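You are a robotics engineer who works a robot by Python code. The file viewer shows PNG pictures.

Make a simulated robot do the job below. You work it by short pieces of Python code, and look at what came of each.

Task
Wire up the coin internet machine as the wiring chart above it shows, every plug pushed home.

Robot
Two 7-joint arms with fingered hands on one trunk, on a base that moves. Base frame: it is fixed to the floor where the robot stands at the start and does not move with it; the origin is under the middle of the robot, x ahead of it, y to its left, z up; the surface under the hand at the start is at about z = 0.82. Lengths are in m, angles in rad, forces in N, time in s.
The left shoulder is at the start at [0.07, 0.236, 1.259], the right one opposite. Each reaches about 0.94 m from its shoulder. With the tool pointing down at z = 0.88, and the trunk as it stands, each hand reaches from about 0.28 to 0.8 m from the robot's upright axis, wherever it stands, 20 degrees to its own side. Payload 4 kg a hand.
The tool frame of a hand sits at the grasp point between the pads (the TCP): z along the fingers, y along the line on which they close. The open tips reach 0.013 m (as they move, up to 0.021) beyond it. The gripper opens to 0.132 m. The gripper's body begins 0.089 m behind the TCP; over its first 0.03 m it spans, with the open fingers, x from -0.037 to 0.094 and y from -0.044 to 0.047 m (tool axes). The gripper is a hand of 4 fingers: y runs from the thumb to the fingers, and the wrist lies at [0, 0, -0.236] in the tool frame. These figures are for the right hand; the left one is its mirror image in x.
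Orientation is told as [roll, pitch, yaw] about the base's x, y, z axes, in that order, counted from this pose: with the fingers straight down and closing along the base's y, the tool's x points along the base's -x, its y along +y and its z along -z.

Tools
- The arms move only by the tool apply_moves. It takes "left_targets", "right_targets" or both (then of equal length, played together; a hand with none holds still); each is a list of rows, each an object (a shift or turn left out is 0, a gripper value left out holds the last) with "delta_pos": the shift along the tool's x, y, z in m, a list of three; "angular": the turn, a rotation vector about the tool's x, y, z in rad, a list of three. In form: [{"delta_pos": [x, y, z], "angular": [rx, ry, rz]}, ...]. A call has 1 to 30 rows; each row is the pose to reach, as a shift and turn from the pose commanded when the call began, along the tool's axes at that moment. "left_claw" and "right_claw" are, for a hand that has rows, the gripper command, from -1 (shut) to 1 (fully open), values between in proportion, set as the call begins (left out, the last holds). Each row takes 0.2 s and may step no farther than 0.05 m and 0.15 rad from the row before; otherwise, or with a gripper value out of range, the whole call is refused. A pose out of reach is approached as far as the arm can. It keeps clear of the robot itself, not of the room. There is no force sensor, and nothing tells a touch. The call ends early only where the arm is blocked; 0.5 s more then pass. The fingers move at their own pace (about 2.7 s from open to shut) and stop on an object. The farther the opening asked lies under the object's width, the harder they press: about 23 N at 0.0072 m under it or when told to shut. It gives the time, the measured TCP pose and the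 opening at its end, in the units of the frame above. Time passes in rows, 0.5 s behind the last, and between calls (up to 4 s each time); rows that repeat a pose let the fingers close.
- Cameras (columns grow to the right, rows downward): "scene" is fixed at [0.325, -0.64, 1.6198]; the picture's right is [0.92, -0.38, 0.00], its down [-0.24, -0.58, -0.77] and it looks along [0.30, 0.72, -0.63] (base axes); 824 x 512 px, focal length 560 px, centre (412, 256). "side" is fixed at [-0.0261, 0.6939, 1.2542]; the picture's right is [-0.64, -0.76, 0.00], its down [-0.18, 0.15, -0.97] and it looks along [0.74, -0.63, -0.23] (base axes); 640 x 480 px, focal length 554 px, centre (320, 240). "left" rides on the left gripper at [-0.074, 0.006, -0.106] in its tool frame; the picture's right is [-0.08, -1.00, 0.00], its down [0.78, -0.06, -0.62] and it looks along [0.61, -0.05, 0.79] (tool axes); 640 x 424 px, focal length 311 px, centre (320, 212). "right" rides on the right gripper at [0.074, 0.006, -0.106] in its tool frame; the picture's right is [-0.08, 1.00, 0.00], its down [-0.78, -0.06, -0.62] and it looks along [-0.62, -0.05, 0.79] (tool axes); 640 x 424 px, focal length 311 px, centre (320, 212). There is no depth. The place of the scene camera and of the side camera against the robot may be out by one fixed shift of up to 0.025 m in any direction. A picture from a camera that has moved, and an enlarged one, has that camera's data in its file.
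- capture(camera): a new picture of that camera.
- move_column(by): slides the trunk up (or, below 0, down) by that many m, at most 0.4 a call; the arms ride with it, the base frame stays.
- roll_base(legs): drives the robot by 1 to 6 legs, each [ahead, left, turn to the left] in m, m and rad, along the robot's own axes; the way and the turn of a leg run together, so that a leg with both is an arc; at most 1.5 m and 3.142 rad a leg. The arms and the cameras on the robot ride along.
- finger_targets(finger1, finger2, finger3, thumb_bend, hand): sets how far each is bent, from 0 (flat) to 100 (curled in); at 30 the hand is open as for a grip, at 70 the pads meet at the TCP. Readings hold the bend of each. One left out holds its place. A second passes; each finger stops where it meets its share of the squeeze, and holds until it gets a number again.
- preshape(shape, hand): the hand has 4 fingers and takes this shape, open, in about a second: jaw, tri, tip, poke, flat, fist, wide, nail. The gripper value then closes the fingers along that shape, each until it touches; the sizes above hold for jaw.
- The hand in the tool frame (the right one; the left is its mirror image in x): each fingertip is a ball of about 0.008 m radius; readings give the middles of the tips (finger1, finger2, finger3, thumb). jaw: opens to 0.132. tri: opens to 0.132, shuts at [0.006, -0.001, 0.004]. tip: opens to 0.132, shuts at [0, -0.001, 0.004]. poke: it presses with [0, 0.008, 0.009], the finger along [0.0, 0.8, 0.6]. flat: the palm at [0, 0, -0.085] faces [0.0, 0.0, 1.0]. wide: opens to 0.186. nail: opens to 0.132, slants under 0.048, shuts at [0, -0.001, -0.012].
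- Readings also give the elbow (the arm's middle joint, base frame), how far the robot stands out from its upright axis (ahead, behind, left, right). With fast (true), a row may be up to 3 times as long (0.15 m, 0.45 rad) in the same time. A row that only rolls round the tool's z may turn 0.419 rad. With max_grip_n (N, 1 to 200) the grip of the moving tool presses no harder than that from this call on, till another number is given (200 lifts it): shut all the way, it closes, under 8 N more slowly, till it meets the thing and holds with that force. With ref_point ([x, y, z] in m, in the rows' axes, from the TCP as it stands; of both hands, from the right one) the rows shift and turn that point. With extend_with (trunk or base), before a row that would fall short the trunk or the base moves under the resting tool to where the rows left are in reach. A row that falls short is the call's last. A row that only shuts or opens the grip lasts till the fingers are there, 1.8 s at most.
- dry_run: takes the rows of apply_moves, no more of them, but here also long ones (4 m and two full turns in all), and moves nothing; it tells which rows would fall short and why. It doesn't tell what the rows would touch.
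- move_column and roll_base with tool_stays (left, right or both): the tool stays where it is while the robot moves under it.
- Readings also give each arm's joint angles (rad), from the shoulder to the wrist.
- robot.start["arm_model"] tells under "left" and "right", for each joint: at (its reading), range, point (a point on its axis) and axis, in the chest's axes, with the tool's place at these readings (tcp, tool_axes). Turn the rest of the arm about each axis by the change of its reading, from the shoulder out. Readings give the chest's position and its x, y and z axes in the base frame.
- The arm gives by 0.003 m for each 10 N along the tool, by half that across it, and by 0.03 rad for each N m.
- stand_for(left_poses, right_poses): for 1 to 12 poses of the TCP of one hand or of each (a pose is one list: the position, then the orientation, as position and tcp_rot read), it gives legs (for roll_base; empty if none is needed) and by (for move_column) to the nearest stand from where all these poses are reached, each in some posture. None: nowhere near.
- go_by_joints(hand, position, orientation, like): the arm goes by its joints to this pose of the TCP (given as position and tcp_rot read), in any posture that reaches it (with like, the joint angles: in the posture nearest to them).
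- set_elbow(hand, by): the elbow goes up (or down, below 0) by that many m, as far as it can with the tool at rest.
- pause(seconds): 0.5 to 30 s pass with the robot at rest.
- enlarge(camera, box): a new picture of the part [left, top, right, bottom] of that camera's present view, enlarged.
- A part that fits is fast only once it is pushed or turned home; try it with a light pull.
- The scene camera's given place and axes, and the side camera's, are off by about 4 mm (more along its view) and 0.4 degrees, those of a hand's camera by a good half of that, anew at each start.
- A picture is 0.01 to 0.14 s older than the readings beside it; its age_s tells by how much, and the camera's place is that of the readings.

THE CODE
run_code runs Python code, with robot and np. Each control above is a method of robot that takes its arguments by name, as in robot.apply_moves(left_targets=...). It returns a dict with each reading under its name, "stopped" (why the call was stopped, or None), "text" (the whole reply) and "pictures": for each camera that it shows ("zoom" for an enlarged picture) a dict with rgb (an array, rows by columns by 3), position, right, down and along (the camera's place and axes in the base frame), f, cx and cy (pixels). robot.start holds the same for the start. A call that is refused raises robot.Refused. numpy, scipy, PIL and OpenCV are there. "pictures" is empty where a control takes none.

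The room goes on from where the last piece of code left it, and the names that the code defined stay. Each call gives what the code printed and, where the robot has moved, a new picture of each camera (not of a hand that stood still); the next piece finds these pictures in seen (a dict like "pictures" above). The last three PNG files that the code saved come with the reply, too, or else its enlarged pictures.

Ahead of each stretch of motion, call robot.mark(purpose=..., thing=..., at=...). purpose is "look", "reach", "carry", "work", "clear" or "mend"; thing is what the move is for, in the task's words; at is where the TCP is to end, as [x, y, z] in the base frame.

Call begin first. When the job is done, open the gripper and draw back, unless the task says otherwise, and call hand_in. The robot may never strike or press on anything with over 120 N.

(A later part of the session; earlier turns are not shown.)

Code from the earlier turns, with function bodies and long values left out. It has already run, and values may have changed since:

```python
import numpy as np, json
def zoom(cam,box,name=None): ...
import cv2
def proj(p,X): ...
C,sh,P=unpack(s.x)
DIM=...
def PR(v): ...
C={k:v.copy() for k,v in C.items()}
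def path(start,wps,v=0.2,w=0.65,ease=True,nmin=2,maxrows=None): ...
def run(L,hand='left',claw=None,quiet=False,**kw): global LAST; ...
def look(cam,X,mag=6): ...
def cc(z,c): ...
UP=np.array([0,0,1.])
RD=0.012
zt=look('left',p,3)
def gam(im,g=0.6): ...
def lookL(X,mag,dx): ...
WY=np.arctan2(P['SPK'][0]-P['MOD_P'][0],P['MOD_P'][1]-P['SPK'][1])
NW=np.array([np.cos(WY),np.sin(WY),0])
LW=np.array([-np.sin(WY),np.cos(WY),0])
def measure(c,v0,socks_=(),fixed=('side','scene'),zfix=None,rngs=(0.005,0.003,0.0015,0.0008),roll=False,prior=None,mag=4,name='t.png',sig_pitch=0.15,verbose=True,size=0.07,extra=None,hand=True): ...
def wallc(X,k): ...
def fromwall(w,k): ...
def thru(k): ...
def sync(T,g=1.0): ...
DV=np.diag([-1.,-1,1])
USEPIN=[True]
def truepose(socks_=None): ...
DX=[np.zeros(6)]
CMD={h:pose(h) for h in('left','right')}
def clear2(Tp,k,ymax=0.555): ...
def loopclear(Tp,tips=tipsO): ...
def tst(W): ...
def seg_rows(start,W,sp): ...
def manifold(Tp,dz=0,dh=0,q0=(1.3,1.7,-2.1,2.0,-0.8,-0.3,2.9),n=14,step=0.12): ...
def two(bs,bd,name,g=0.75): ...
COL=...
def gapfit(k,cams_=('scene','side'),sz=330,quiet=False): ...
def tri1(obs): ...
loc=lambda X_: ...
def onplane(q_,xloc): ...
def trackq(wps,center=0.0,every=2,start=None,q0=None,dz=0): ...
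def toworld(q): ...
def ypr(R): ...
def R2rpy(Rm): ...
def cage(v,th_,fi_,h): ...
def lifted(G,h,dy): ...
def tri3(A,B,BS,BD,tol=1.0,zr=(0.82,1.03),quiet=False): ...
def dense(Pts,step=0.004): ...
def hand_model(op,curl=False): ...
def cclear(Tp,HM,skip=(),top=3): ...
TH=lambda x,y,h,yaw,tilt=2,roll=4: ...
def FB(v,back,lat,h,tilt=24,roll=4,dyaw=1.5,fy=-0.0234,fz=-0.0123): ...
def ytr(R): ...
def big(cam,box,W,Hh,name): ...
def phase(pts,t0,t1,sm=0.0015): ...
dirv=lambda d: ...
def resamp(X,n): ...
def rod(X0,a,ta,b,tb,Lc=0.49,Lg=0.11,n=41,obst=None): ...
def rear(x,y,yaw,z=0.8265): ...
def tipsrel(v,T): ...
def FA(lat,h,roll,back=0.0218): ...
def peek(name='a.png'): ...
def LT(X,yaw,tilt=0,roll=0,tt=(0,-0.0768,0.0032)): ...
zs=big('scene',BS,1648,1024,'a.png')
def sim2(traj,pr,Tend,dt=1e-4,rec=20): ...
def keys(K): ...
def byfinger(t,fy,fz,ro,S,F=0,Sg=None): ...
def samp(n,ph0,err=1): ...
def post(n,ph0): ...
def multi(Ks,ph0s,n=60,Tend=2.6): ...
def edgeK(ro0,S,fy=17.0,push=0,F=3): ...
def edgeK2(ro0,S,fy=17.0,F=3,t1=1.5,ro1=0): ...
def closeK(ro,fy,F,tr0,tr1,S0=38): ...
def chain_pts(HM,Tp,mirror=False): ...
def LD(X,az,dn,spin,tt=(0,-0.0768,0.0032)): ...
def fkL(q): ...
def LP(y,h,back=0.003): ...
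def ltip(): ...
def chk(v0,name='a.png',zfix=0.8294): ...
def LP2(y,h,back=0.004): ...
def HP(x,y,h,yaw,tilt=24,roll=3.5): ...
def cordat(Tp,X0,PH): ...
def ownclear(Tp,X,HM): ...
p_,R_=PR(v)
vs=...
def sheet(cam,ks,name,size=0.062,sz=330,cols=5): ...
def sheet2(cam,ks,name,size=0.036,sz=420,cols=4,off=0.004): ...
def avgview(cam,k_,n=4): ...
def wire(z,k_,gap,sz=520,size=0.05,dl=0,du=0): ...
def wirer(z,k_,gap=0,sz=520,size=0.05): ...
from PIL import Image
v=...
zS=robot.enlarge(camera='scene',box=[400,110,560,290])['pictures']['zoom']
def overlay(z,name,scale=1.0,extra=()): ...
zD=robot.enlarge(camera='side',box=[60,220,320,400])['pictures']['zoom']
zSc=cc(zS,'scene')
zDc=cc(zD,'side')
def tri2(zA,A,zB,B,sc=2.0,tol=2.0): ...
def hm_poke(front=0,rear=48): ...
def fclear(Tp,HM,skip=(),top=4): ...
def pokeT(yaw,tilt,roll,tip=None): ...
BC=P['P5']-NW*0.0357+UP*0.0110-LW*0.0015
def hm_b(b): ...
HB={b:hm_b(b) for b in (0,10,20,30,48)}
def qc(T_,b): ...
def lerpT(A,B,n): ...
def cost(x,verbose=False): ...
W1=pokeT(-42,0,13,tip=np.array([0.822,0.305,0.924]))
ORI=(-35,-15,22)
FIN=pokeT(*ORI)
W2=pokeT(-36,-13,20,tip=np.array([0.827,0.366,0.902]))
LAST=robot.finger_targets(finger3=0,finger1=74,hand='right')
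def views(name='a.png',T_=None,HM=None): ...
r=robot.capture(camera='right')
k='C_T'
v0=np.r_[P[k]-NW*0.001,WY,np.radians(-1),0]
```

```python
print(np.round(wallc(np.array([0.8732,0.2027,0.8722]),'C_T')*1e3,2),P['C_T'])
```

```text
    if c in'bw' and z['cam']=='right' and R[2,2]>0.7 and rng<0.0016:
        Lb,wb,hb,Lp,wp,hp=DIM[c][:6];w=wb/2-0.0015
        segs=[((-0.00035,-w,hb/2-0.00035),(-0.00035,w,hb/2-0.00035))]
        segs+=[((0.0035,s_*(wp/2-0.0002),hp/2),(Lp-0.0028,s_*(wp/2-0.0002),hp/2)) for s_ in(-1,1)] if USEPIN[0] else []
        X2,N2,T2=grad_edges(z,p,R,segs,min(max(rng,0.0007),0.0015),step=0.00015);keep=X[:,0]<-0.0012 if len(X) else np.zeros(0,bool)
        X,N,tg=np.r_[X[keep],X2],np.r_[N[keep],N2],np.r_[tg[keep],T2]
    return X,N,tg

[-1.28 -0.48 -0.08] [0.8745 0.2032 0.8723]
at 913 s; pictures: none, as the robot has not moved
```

```python
def overlay(z,c,p,R):
    g=np.ascontiguousarray(gam(z['rgb'],0.75));L_,w_,h_=DIM[c][:3]
    for x_ in(0,-L_):
        if c in 'bw': Y=dense([[x_,a_*w_/2,b_*h_/2] for a_,b_ in((1,1),(1,-1),(-1,-1),(-1,1),(1,1))],0.001)
        else: a=np.linspace(0,2*np.pi,36);Y=np.c_[np.full(36,x_),w_/2*np.cos(a),w_/2*np.sin(a)]
        for u,w in proj(z,p+Y@R.T): cv2.circle(g,(int(round(u)),int(round(w))),1,(255,0,255) if c!='r' else (0,255,0),-1)
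    if c in 'bw':
        for a_,b_ in((1,1),(1,-1),(-1,-1),(-1,1)):
            for u,w in proj(z,p+dense([[0,a_*w_/2,b_*h_/2],[-L_,a_*w_/2,b_*h_/2]],0.0015)@R.T): cv2.circle(g,(int(round(u)),int(round(w))),1,(255,0,255),-1)
    return g
k='C_T';v0=np.r_[P[k]-NW*0.001,WY+0.05,np.radians(-1),0]
v,T,vs=measure('w',v0,socks_=['C_T','C_S','C_C','C_P'],fixed=('scene',),rngs=(0.003,0.0015,0.0008,0.0006),roll=True,prior=thru(k),mag=5,name='t.png',size=0.055)
p_,R_=PR(v);print(np.round(wallc(p_,k)*1e3,2),np.degrees(v[3]-WY),np.degrees(v[4:]))
def wirew(z,k_,gap=0,sz=700,size=0.05):
    c_=COL[k_];X=P[k_]-NW*0.014;q=proj(z,X);s=size*z['f']/((X-z['position'])@z['along']);sc_=sz/s
    M=np.array([[sc_,0,sz/2-q[0]*sc_+0.5*sc_-0.5],[0,sc_,sz/2-q[1]*sc_+0.5*sc_-0.5]]);g=np.ascontiguousarray(gam(cv2.warpAffine(z['rgb'],M,(sz,sz),flags=cv2.INTER_CUBIC),0.7))
    f_=lambda Y:(proj(z,Y)-q)*sc_+sz/2
    a=np.linspace(0,2*np.pi,60)
    for u,w in f_(P[k_]+RD*(np.outer(np.cos(a),LW)+np.outer(np.sin(a),UP))): cv2.circle(g,(int(round(u)),int(round(w))),1,(255,255,0),-1)
    for x_,hw,hh,col in((gap,DIM[c_][1]/2,DIM[c_][2]/2,(255,0,0)),(gap+DIM[c_][0],DIM[c_][1]/2,DIM[c_][2]/2,(255,0,0)),(0,DIM[c_][4]/2,DIM[c_][5]/2,(0,255,0))):
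        pts=f_(dense([P[k_]-NW*x_+LW*a_*hw+UP*b_*hh for a_,b_ in((1,1),(1,-1),(-1,-1),(-1,1),(1,1))],0.001))
        for u,w in pts: cv2.circle(g,(int(round(u)),int(round(w))),1,col,-1)
    cv2.putText(g,k_,(4,20),cv2.FONT_HERSHEY_SIMPLEX,0.65,(0,255,0),2);return g
zs,_,_=avgview('scene','C_T',6);zt,_,_=avgview('scene','TIM',6)
Image.fromarray(np.hstack([wirew(vs[0],'C_T',sz=600),wirew(zs,'C_T',sz=600),wirew(zt,'TIM',sz=600)])).save('b.png')
```

```text
plug [0.873  0.2027 0.8722] [ 7.2 -2.1 -1.3] [('right', 176, 0.07), ('scene', 17, 0.39)] sockets ['C_T', 'C_S', 'C_P']
tcp [0.7393 0.2481 0.8899] vs cmd mm [-0.3  0.3  0.8] [-0.0033 -0.0059 -0.0043]
[-1.45 -0.49 -0.04] 5.866465922551727 [-2.0509 -1.3055]
at 913 s; pictures: t.png, b.png
```

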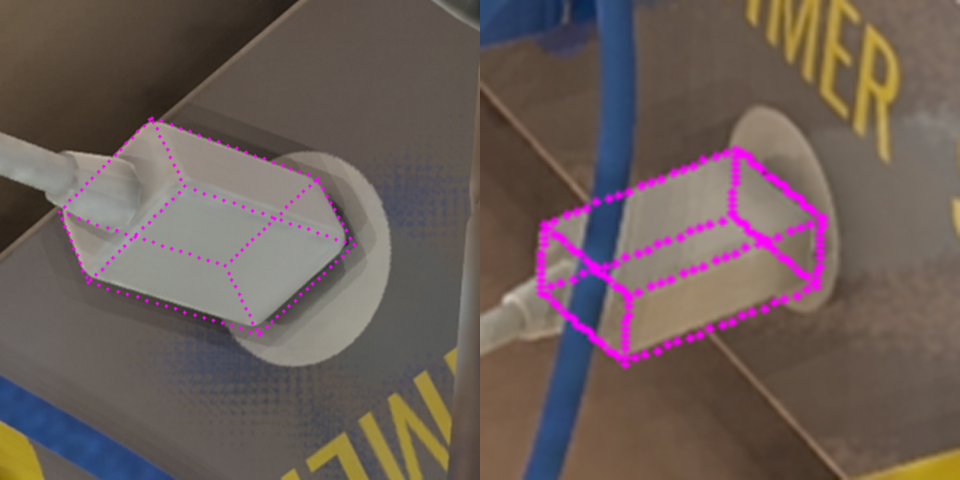

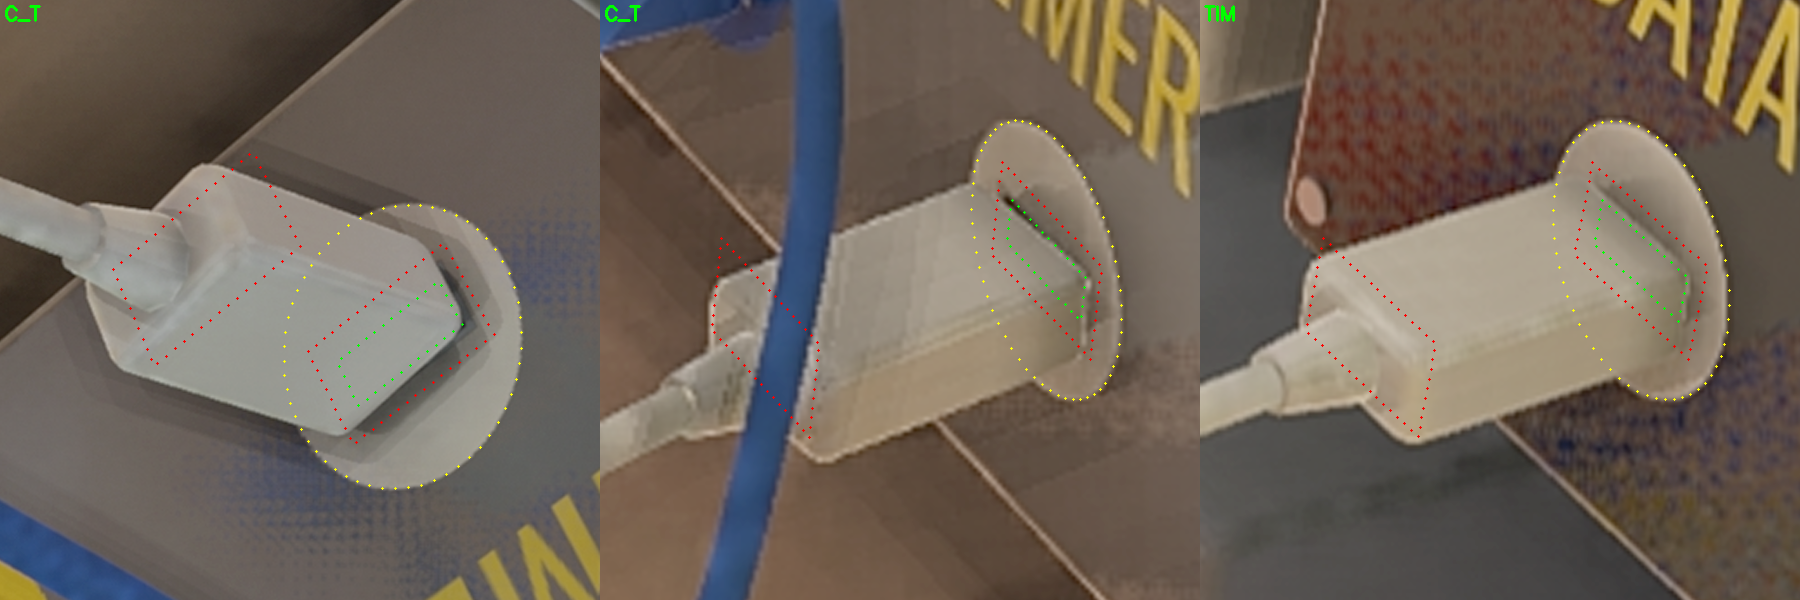

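```python
sync(T,0.7)
run(path(CMD['right'],[W2],v=0.06,w=0.3));print(LAST['right_bend'],LAST['right_fingertips'])
views('a.png',CMD['right'],HB[0])
```

```text
t 914.7 stopped None | pos [0.7501 0.3052 0.8611] err mm [-1.   0.9  0.5] rot err [ 0.0039  0.0035 -0.0028] | grip 0.0136 q [1.159, 1.45, -1.82, 1.611, -0.565, 0.162, 1.552] chest z 1.3612
[74.0, 76.0, 0.0, 60.0] [[0.0232, 0.001, 0.001], [-0.0007, 0.0029, -0.01], [-0.0233, 0.1013, -0.0123], [0.0004, -0.007, -0.0144]]
at 915 s; pictures: scene, right, side
```

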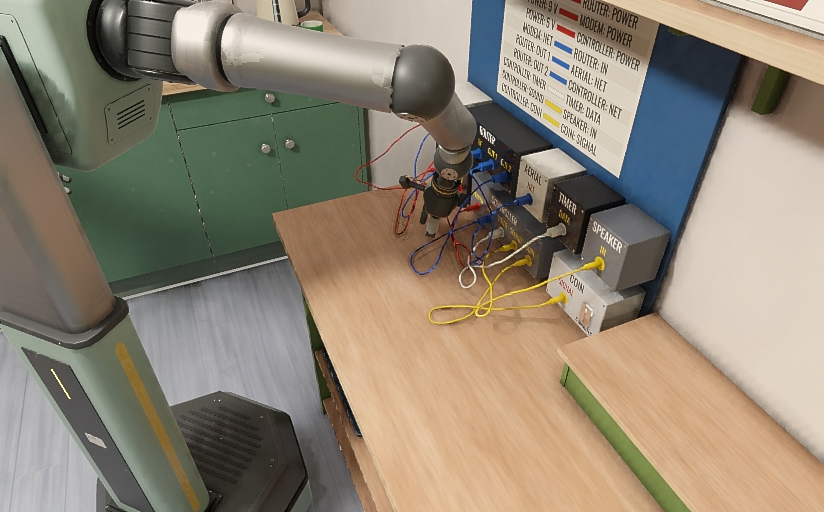

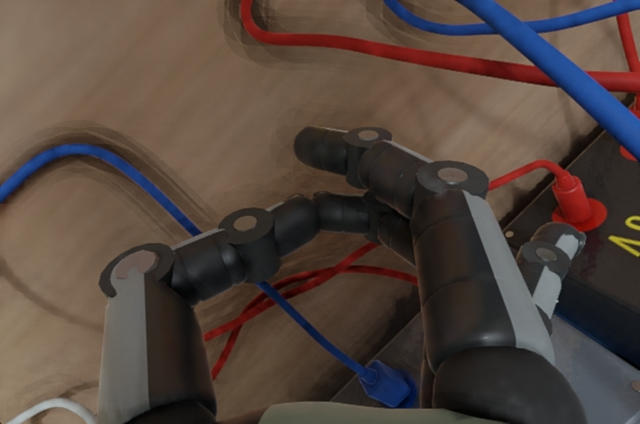

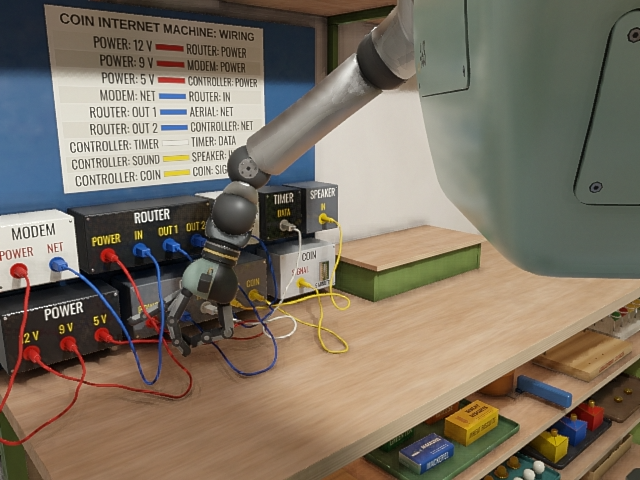

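```python
k='P5';v0=np.r_[P[k]-NW*0.001,WY+0.06,np.radians(0),0]
v,T,vs=measure('r',v0,socks_=['P5','C_N','P9'],fixed=('side',),rngs=(0.003,0.0015,0.0008,0.0006),prior=thru(k),mag=4,name='t.png',size=0.06)
p_,R_=PR(v);print(np.round(wallc(p_,k)*1e3,2),np.degrees(v[3]-WY),np.degrees(v[4:]),'rear',np.round(wallc(p_-R_[:,0]*DIM['r'][0],k)*1e3,2));vP5=v.copy()
def tipw(T,i=2): return T[0]+T[1]@(np.array(LAST['right_fingertips'][i])@DV)
print('tip',np.round(wallc(tipw(T),k)*1e3,1))
views('a.png',T,HB[0])
def ballview(k,T,name,i=2,cams=('right','side'),size=0.09,sz=640,rad=0.008):
    tl=[];B_=tipw(T,i);X=(B_+P[k]-NW*0.02)/2
    for cam in cams:
        z=lookL(X,3,DX[0]) if cam=='right' else look(cam,X,6)
        q=proj(z,X);s=size*z['f']/((X-z['position'])@z['along']);sc_=sz/s
        M=np.array([[sc_,0,sz/2-q[0]*sc_+0.5*sc_-0.5],[0,sc_,sz/2-q[1]*sc_+0.5*sc_-0.5]]);g=np.ascontiguousarray(gam(cv2.warpAffine(z['rgb'],M,(sz,sz),flags=cv2.INTER_CUBIC),0.65))
        d=B_-z['position'];d/=np.linalg.norm(d);e1=np.cross(d,UP);e1/=np.linalg.norm(e1);e2=np.cross(d,e1);a=np.linspace(0,2*np.pi,40)
        for u,w in (proj(z,B_+rad*(np.outer(np.cos(a),e1)+np.outer(np.sin(a),e2)))-q)*sc_+sz/2: cv2.circle(g,(int(round(u)),int(round(w))),1,(0,255,0),-1)
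        for u,w in (proj(z,P[k]+RD*(np.outer(np.cos(a),LW)+np.outer(np.sin(a),UP)))-q)*sc_+sz/2: cv2.circle(g,(int(round(u)),int(round(w))),1,(255,255,0),-1)
        tl.append(g)
    Image.fromarray(np.hstack(tl)).save(name)
T=truepose(['P5','C_N','P9']);ballview('P5',T,'b.png')
```

```text
plug [0.8689 0.4028 0.8724] [3.8 2.2 0. ] [('right', 70, 0.07), ('side', 23, 0.12)] sockets ['P5']
tcp [0.7503 0.3036 0.8612] vs cmd mm [-0.8 -0.6  0.5] [ 0.0027  0.0031 -0.0035]
[-1.13 -0.19  0.09] 2.4990024351026086 [2.159 0.   ] rear [-28.98  -1.4    1.14]
tip [-45.1 -38.6  29.8]
at 915 s; pictures: t.png, b.png
```

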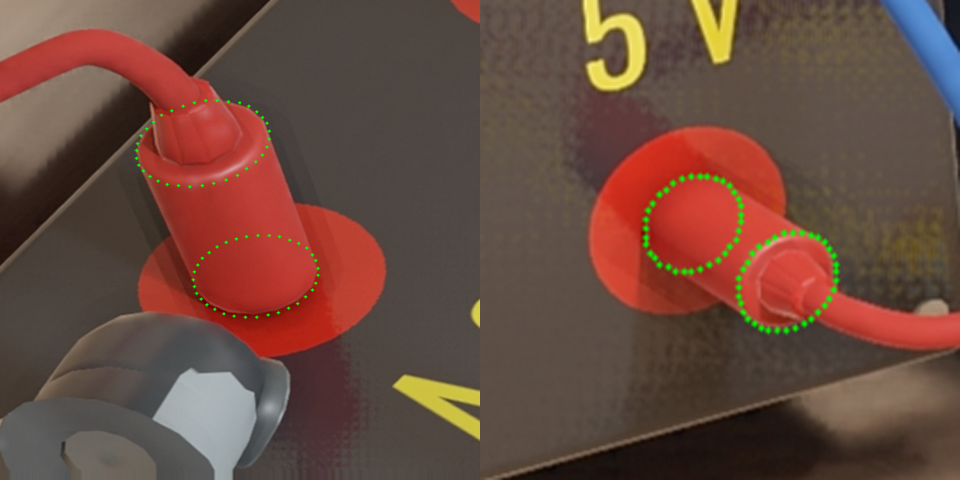

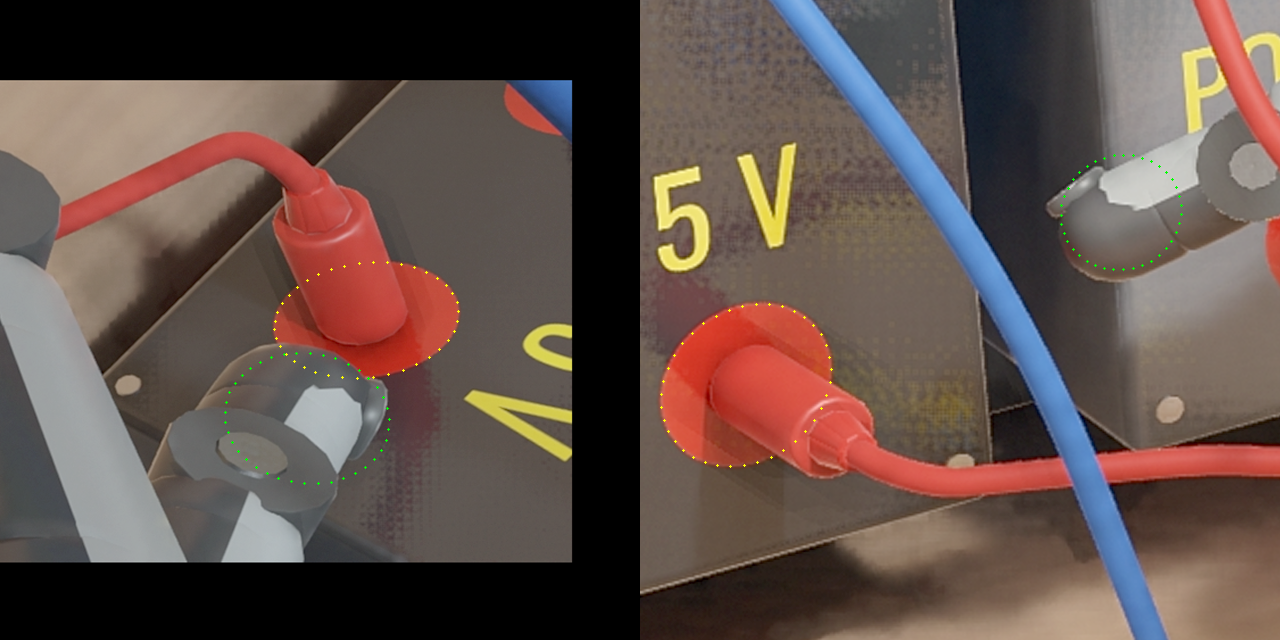

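```python
sync(T,0.7);TIP=np.array([0.0232,-0.1015,-0.0122])
R_=FIN[1];r_=R_@TIP;F=NW*1.0
Ct=R_@np.diag([0.00015,0.00015,0.0003])@R_.T;dv=Ct@F+0.03*np.cross(np.cross(r_,F),r_);fx=R_@np.array([0,-0.72,-0.69]);print('mm/N',np.round(np.array([dv@NW,dv@LW,dv[2]])*1e3,2))
pk=lambda w:pokeT(*ORI,tip=fromwall(np.array(w)*1e-3,'P5'))
L=path(CMD['right'],[pk([-41,-10,19]),pk([-38.5,-2.0,13.0]),pk([-36.5,-1.6,11.8])],v=0.04,w=0.3)
print([round(qc(T_,0)*1e3) for T_ in L])
run(L);print(LAST['right_bend'],LAST['right_fingertips'])
T=truepose(['P5','C_N','P9']);print('tip',np.round(wallc(tipw(T),'P5')*1e3,1));ballview('P5',T,'b.png',size=0.07)
```

```text
mm/N [ 0.31 -0.13 -0.1 ]
[11, 12, 12, 12, 10, 5, 1, -1]
t 916.7 stopped None | pos [0.7594 0.3424 0.8408] err mm [-0.5  2.4  0.1] rot err [-0.0005  0.0033  0.0073] | grip 0.0136 q [1.155, 1.328, -1.873, 1.494, -0.48, 0.22, 1.553] chest z 1.3645
[74.0, 76.0, 0.0, 60.0] [[0.0232, 0.001, 0.001], [-0.0007, 0.0029, -0.01], [-0.0227, 0.1043, -0.013], [0.0004, -0.007, -0.0144]]
tip [-36.2   2.6  14.1]
at 917 s; pictures: scene, right, side, b.png
```

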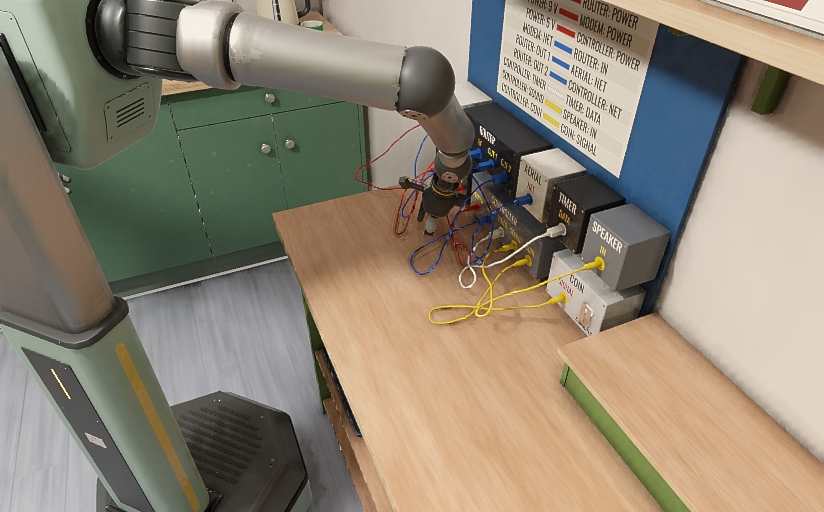

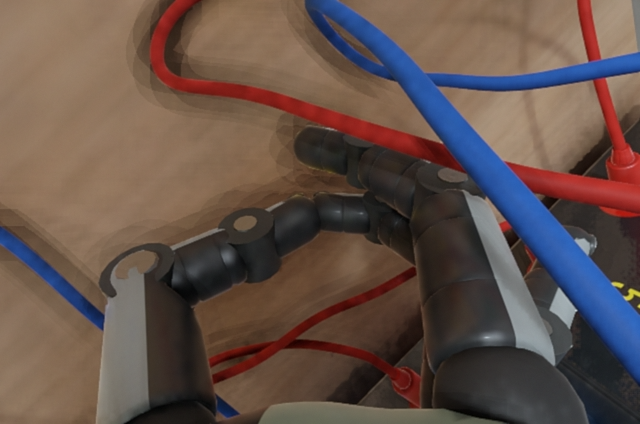

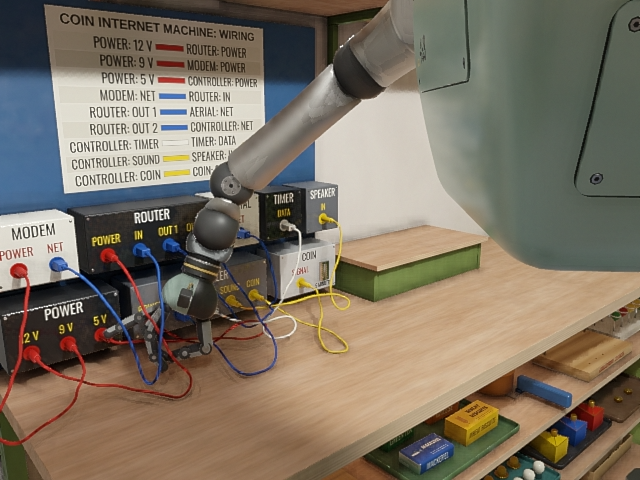

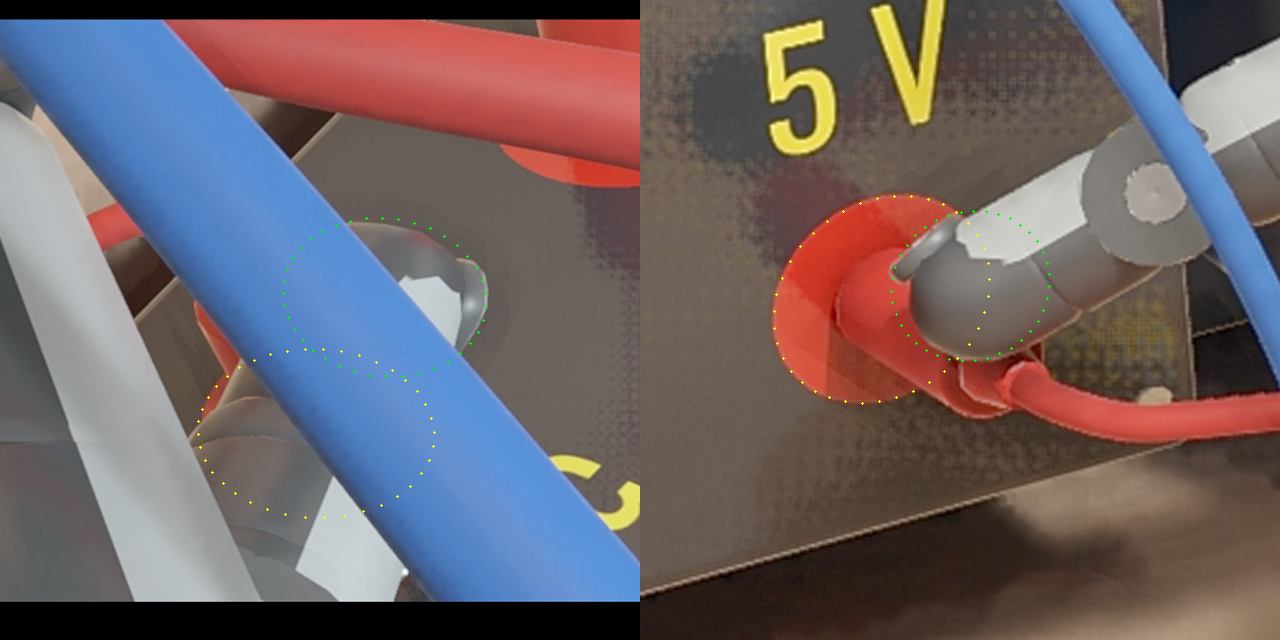

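```python
def pokeview(k,name,T=None,gap=0,i=2,cams=('side','scene')):
    tl=[]
    for cam in cams:
        z,d,n=avgview(cam,k,3)
        if d is None or np.linalg.norm(d)>0.001: z=look(cam,P[k]-NW*0.014,6)
        g=(wirer if COL[k] in 'ry' else wirew)(z,k,gap,sz=760,size=0.06)
        tl.append(g)
    Image.fromarray(np.hstack(tl)).save(name)
pokeview('P5','a.png');views('c.png')
```

```text
at 917 s; pictures: a.png
```

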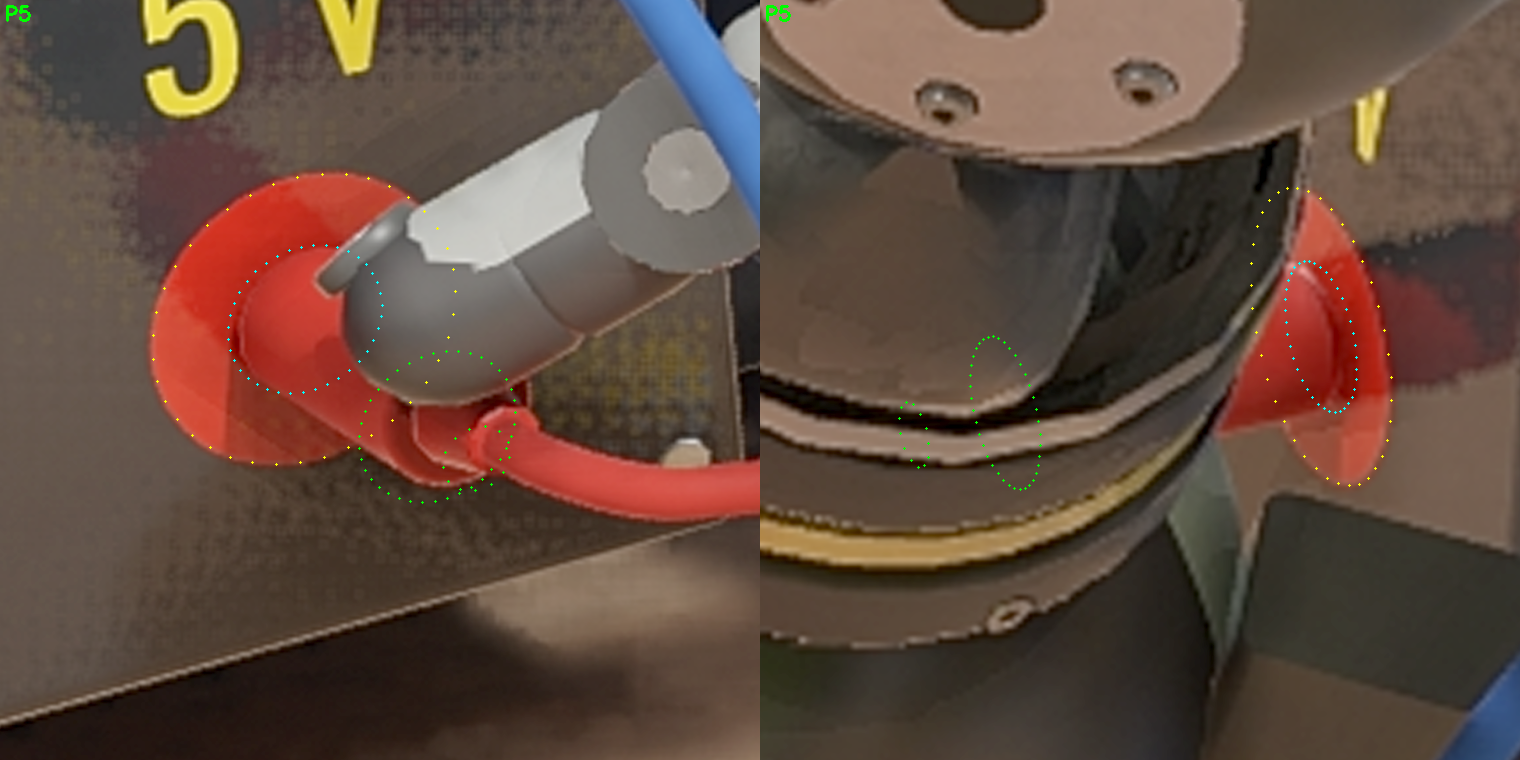

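```python
G0=CMD['right'];sh=lambda d:(G0[0]+(NW*d[0]+LW*d[1]+UP*d[2])*1e-3,G0[1])
L=[sh(d) for d in([0.2,-2.0,-1.2],[0.6,-3.2,-2.3],[2.5,-3.6,-2.5],[4.5,-4.0,-2.6],[6.3,-4.4,-2.7],[7.5,-4.7,-2.7])]
robot.mark(purpose='work',thing='press the red plug fully home in POWER 5 V',at=L[-1][0].tolist())
run(L);print(LAST['right_bend'],LAST['right_fingertips'])
T=truepose(['P5','C_P','P9']);print('tip',np.round(wallc(tipw(T),'P5')*1e3,1));pokeview('P5','a.png')
```

```text
t 918.3 stopped None | pos [0.7672 0.3365 0.8385] err mm [-0.3  1.   0.5] rot err [-0.0015  0.0016  0.0063] | grip 0.0136 q [1.147, 1.323, -1.869, 1.459, -0.476, 0.244, 1.539] chest z 1.3645
[74.0, 76.0, 0.0, 60.0] [[0.0232, 0.001, 0.001], [-0.0007, 0.0029, -0.01], [-0.0227, 0.1043, -0.013], [0.0004, -0.007, -0.0144]]
tip [-28.   -2.5  11.8]
Traceback (most recent call last):
  File "code530", line 5, in <module>
    T=truepose(['P5','C_P','P9']);print('tip',np.round(wallc(tipw(T),'P5')*1e3,1));pokeview('P5','a.png')
                                                                                   ~~~~~~~~^^^^^^^^^^^^^^
  File "code529", line 4, in pokeview
    z,d,n=avgview(cam,k,3)
          ~~~~~~~^^^^^^^^^
  File "code506", line 3, in avgview
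    zs_=[look(cam,P[k_]-NW*0.014,6) for i in range(n)];z=dict(zs_[0]);z['rgb']=np.mean([q['rgb'] for q in zs_],0).astype(np.uint8)
         ~~~~^^^^^^^^^^^^^^^^^^^^^^
  File "code12", line 16, in corr
    q=dict(z);q['position']=z['position']+c6[:3]+shift
                            ~~~~~~~~~~~~~~~~~~~~^~~~~~
TypeError: unsupported operand type(s) for +: 'float' and 'function'
at 918 s; pictures: scene, right, side, 7574_zoom.png
```

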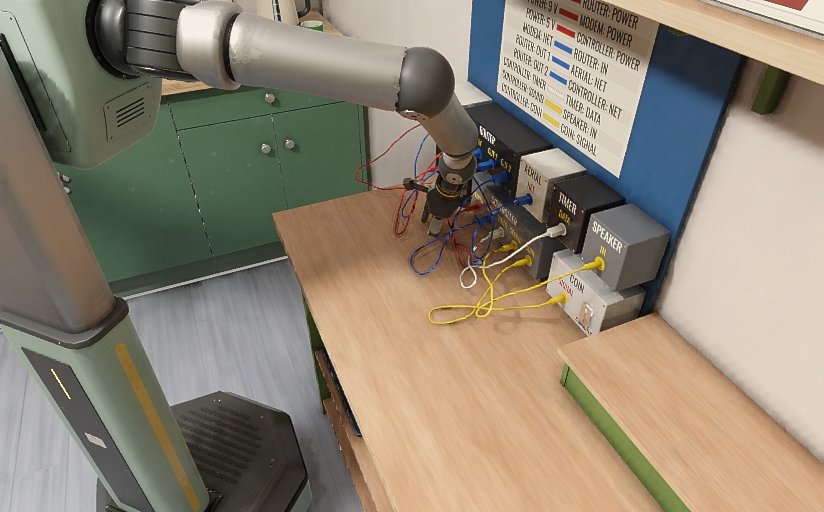

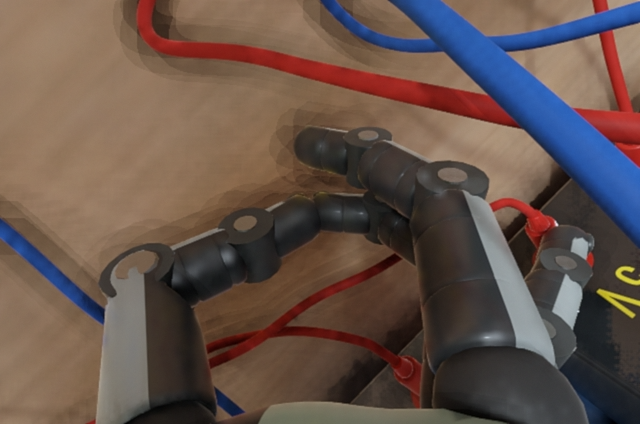

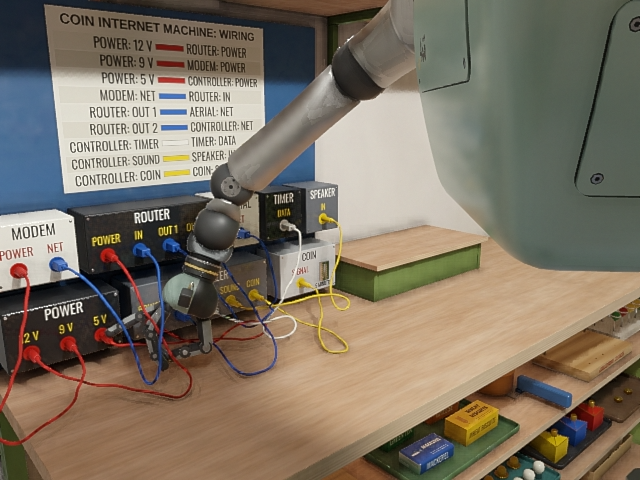

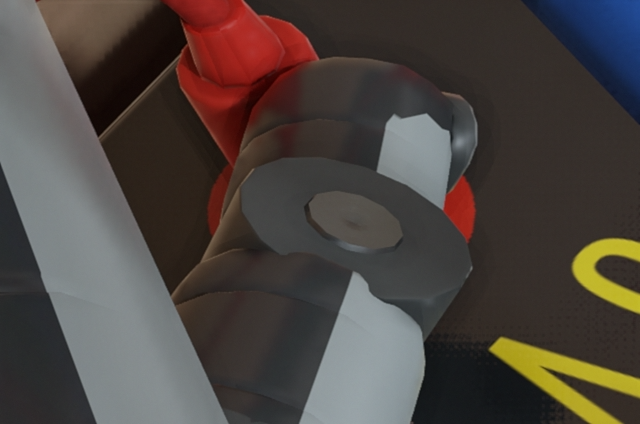

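```python
shf=sh
sh=zSc['position']-zS['position']-C['scene'][:3];print(sh,zDc['position']-zD['position']-C['side'][:3])
pokeview('P5','a.png');ballview('P5',T,'b.png',size=0.07)
```

```text
[-0.013  -0.014  -0.0062] [-0.013  -0.014  -0.0062]
at 918 s; pictures: a.png, b.png
```

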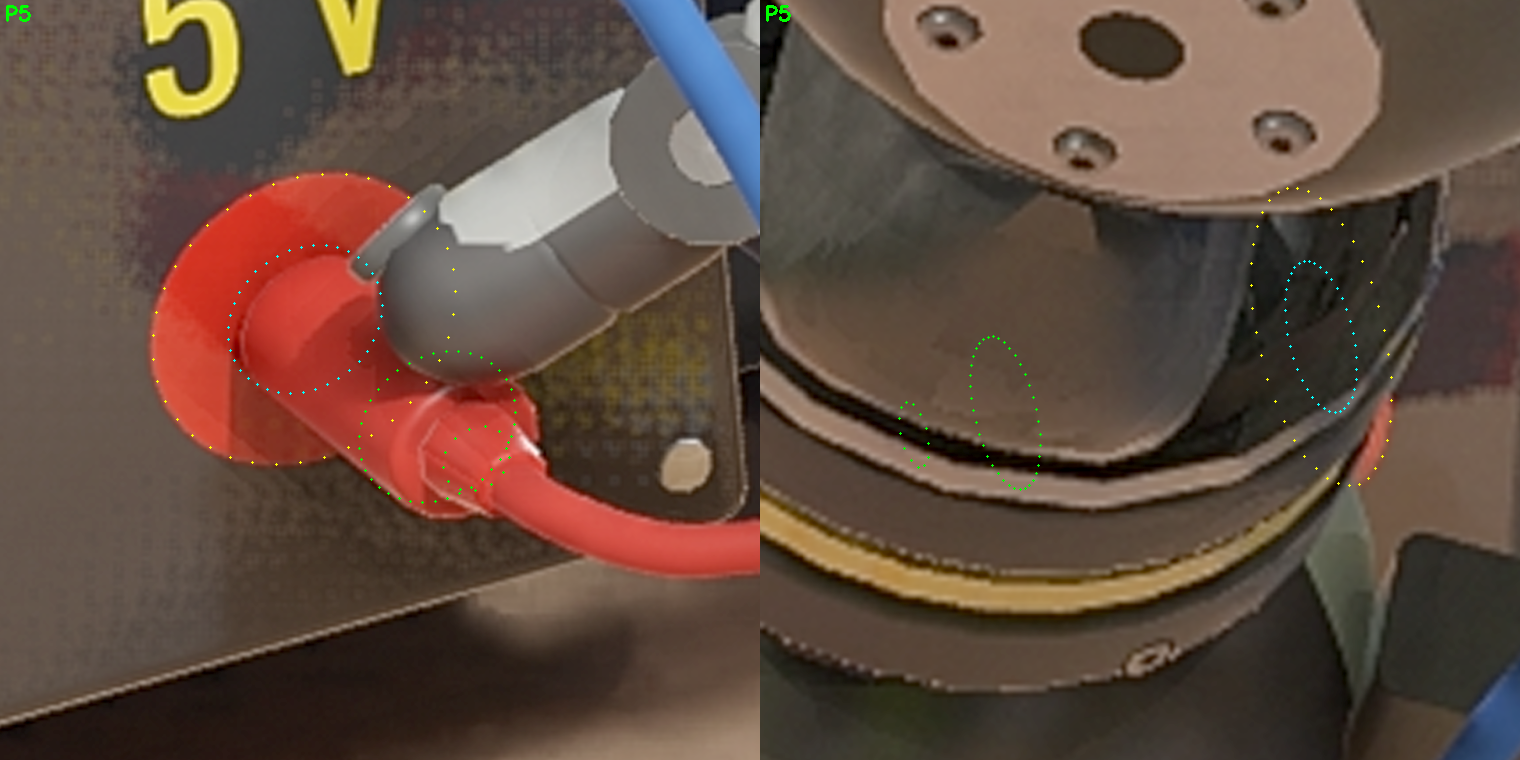

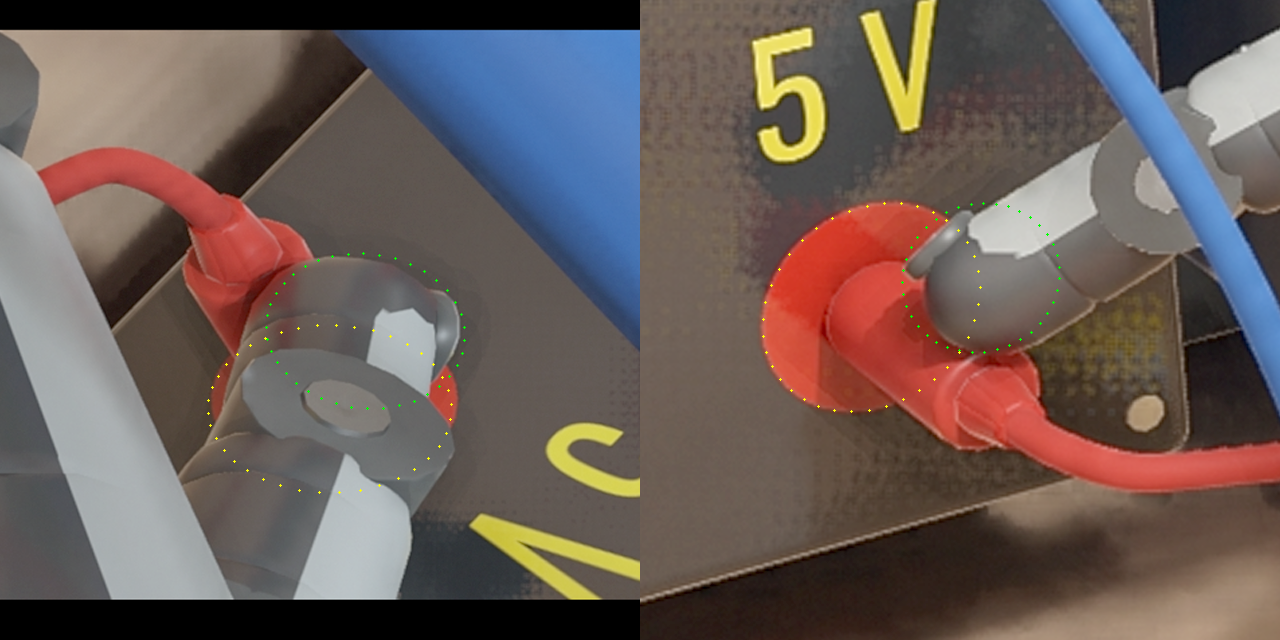

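```python
L=[shf(d) for d in([7.0,-4.5,-0.3],[3.0,-4.0,0.5],[-1.0,-3.6,0.0],[-2.3,-3.4,-2.5],[-2.3,-3.4,-5.0],[-2.0,-3.4,-6.6])]
robot.mark(purpose='mend',thing='set the fingertip lower behind the rim of the red plug in POWER 5 V',at=L[-1][0].tolist())
run(L);print(LAST['right_bend'],LAST['right_fingertips'])
T=truepose(['P5','C_P','P9']);print('tip',np.round(wallc(tipw(T),'P5')*1e3,1));pokeview('P5','a.png');ballview('P5',T,'b.png',size=0.07)
```

```text
t 920.0 stopped None | pos [0.7562 0.3389 0.834 ] err mm [-1.8  2.4 -0.1] rot err [-0.002   0.0007  0.0043] | grip 0.0136 q [1.129, 1.328, -1.869, 1.489, -0.459, 0.218, 1.548] chest z 1.3645
[74.0, 76.0, 0.0, 60.0] [[0.0232, 0.001, 0.001], [-0.0007, 0.0029, -0.01], [-0.0223, 0.1055, -0.0129], [0.0004, -0.007, -0.0144]]
tip [-39.1   0.8   7.3]
at 920 s; pictures: scene, right, side, a.png, b.png
```

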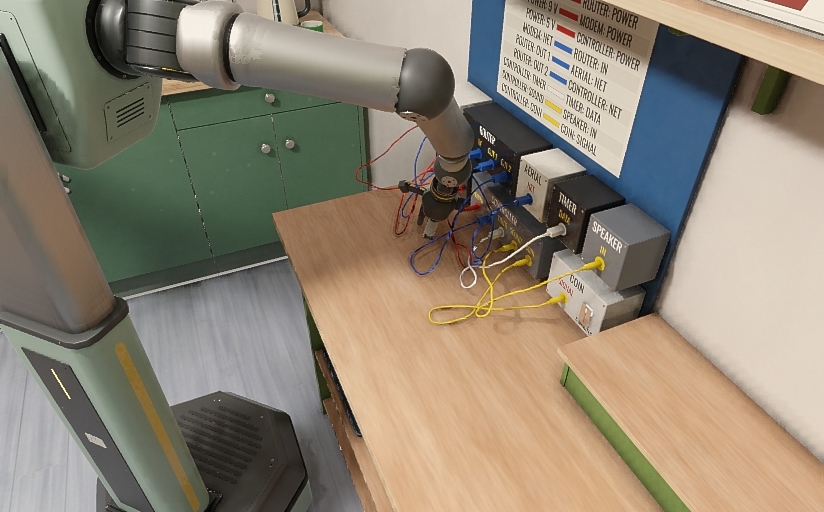

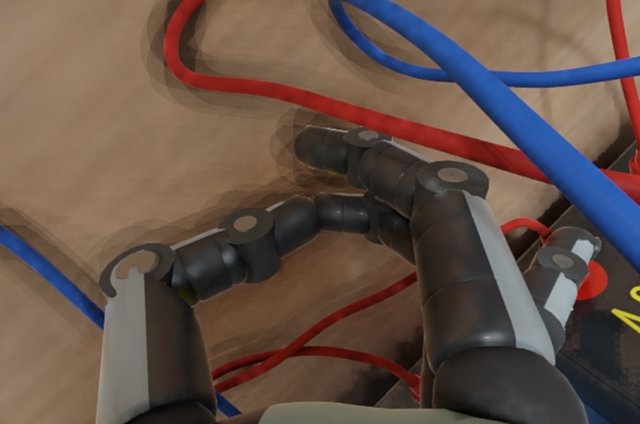

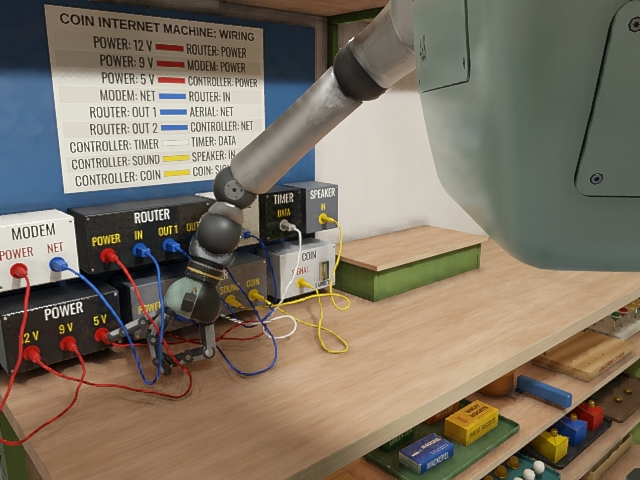

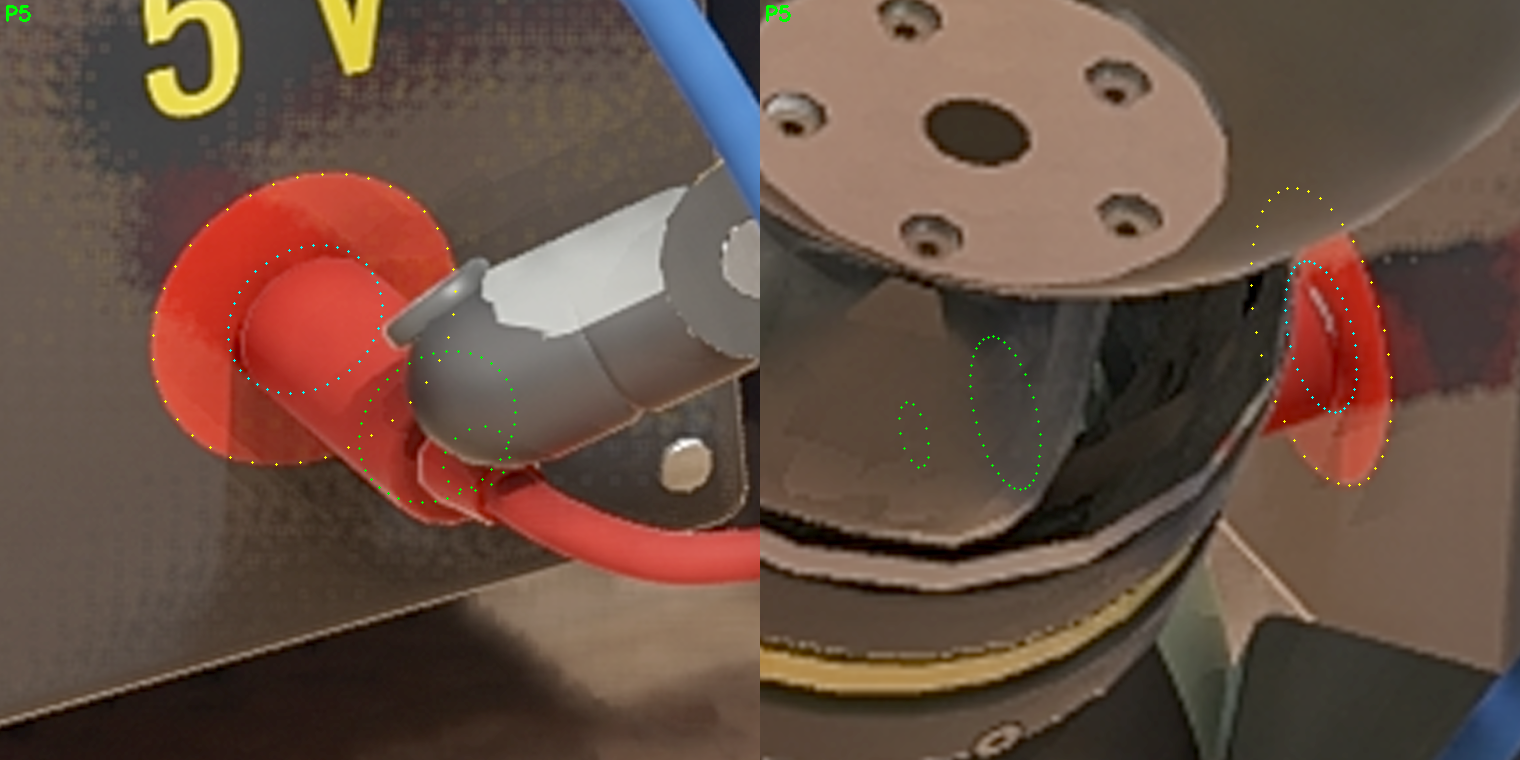

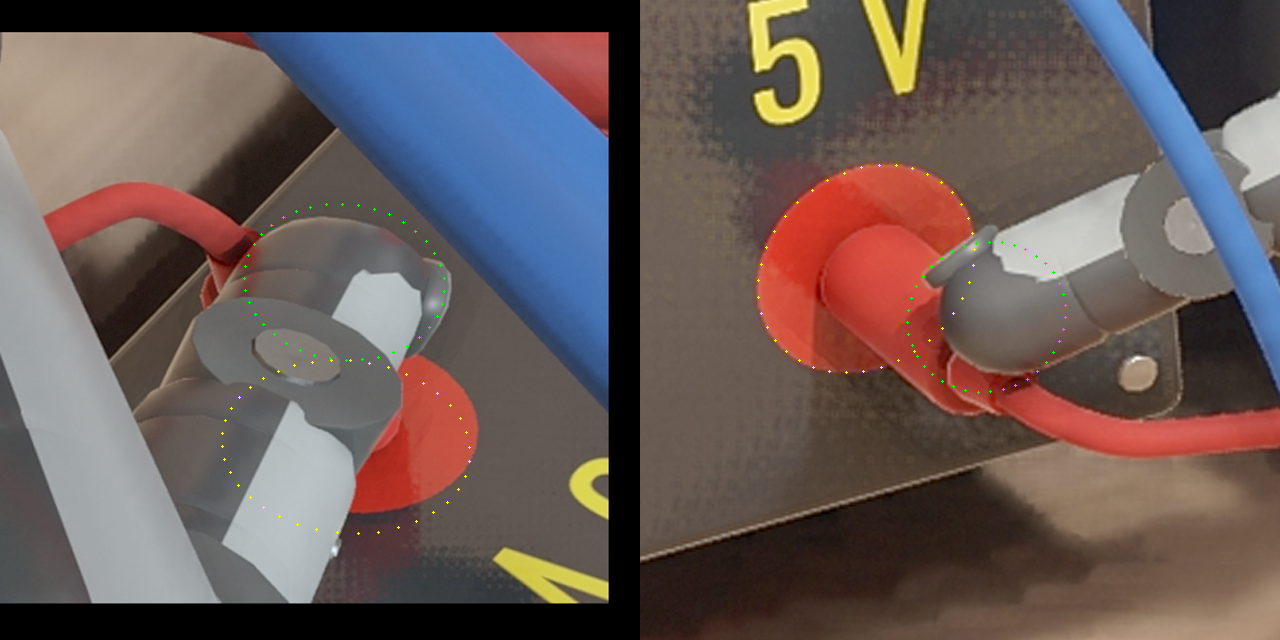

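```python
L=[shf(d) for d in([0.0,-3.5,-6.5],[2.0,-3.7,-6.4],[4.0,-4.0,-6.3],[5.7,-4.3,-6.3],[7.0,-4.5,-6.3])]
robot.mark(purpose='work',thing='press the red plug fully home in POWER 5 V',at=L[-1][0].tolist())
run(L);print(LAST['right_bend'],LAST['right_fingertips'])
T=truepose(['C_P']);print('tip',np.round(wallc(tipw(T),'P5')*1e3,1));pokeview('P5','a.png');ballview('P5',T,'b.png',size=0.07)
```

```text
t 921.5 stopped None | pos [0.7629 0.3365 0.835 ] err mm [-4.1  0.9  0.6] rot err [ 0.0033 -0.0079  0.0162] | grip 0.0136 q [1.131, 1.321, -1.864, 1.461, -0.461, 0.239, 1.527] chest z 1.3639
[74.0, 76.0, 2.0, 60.0] [[0.0232, 0.001, 0.001], [-0.0007, 0.0029, -0.01], [-0.0237, 0.1003, -0.0094], [0.0004, -0.007, -0.0144]]
tip [-34.7  -3.4   4.7]
at 921 s; pictures: scene, right, side, a.png, b.png
```

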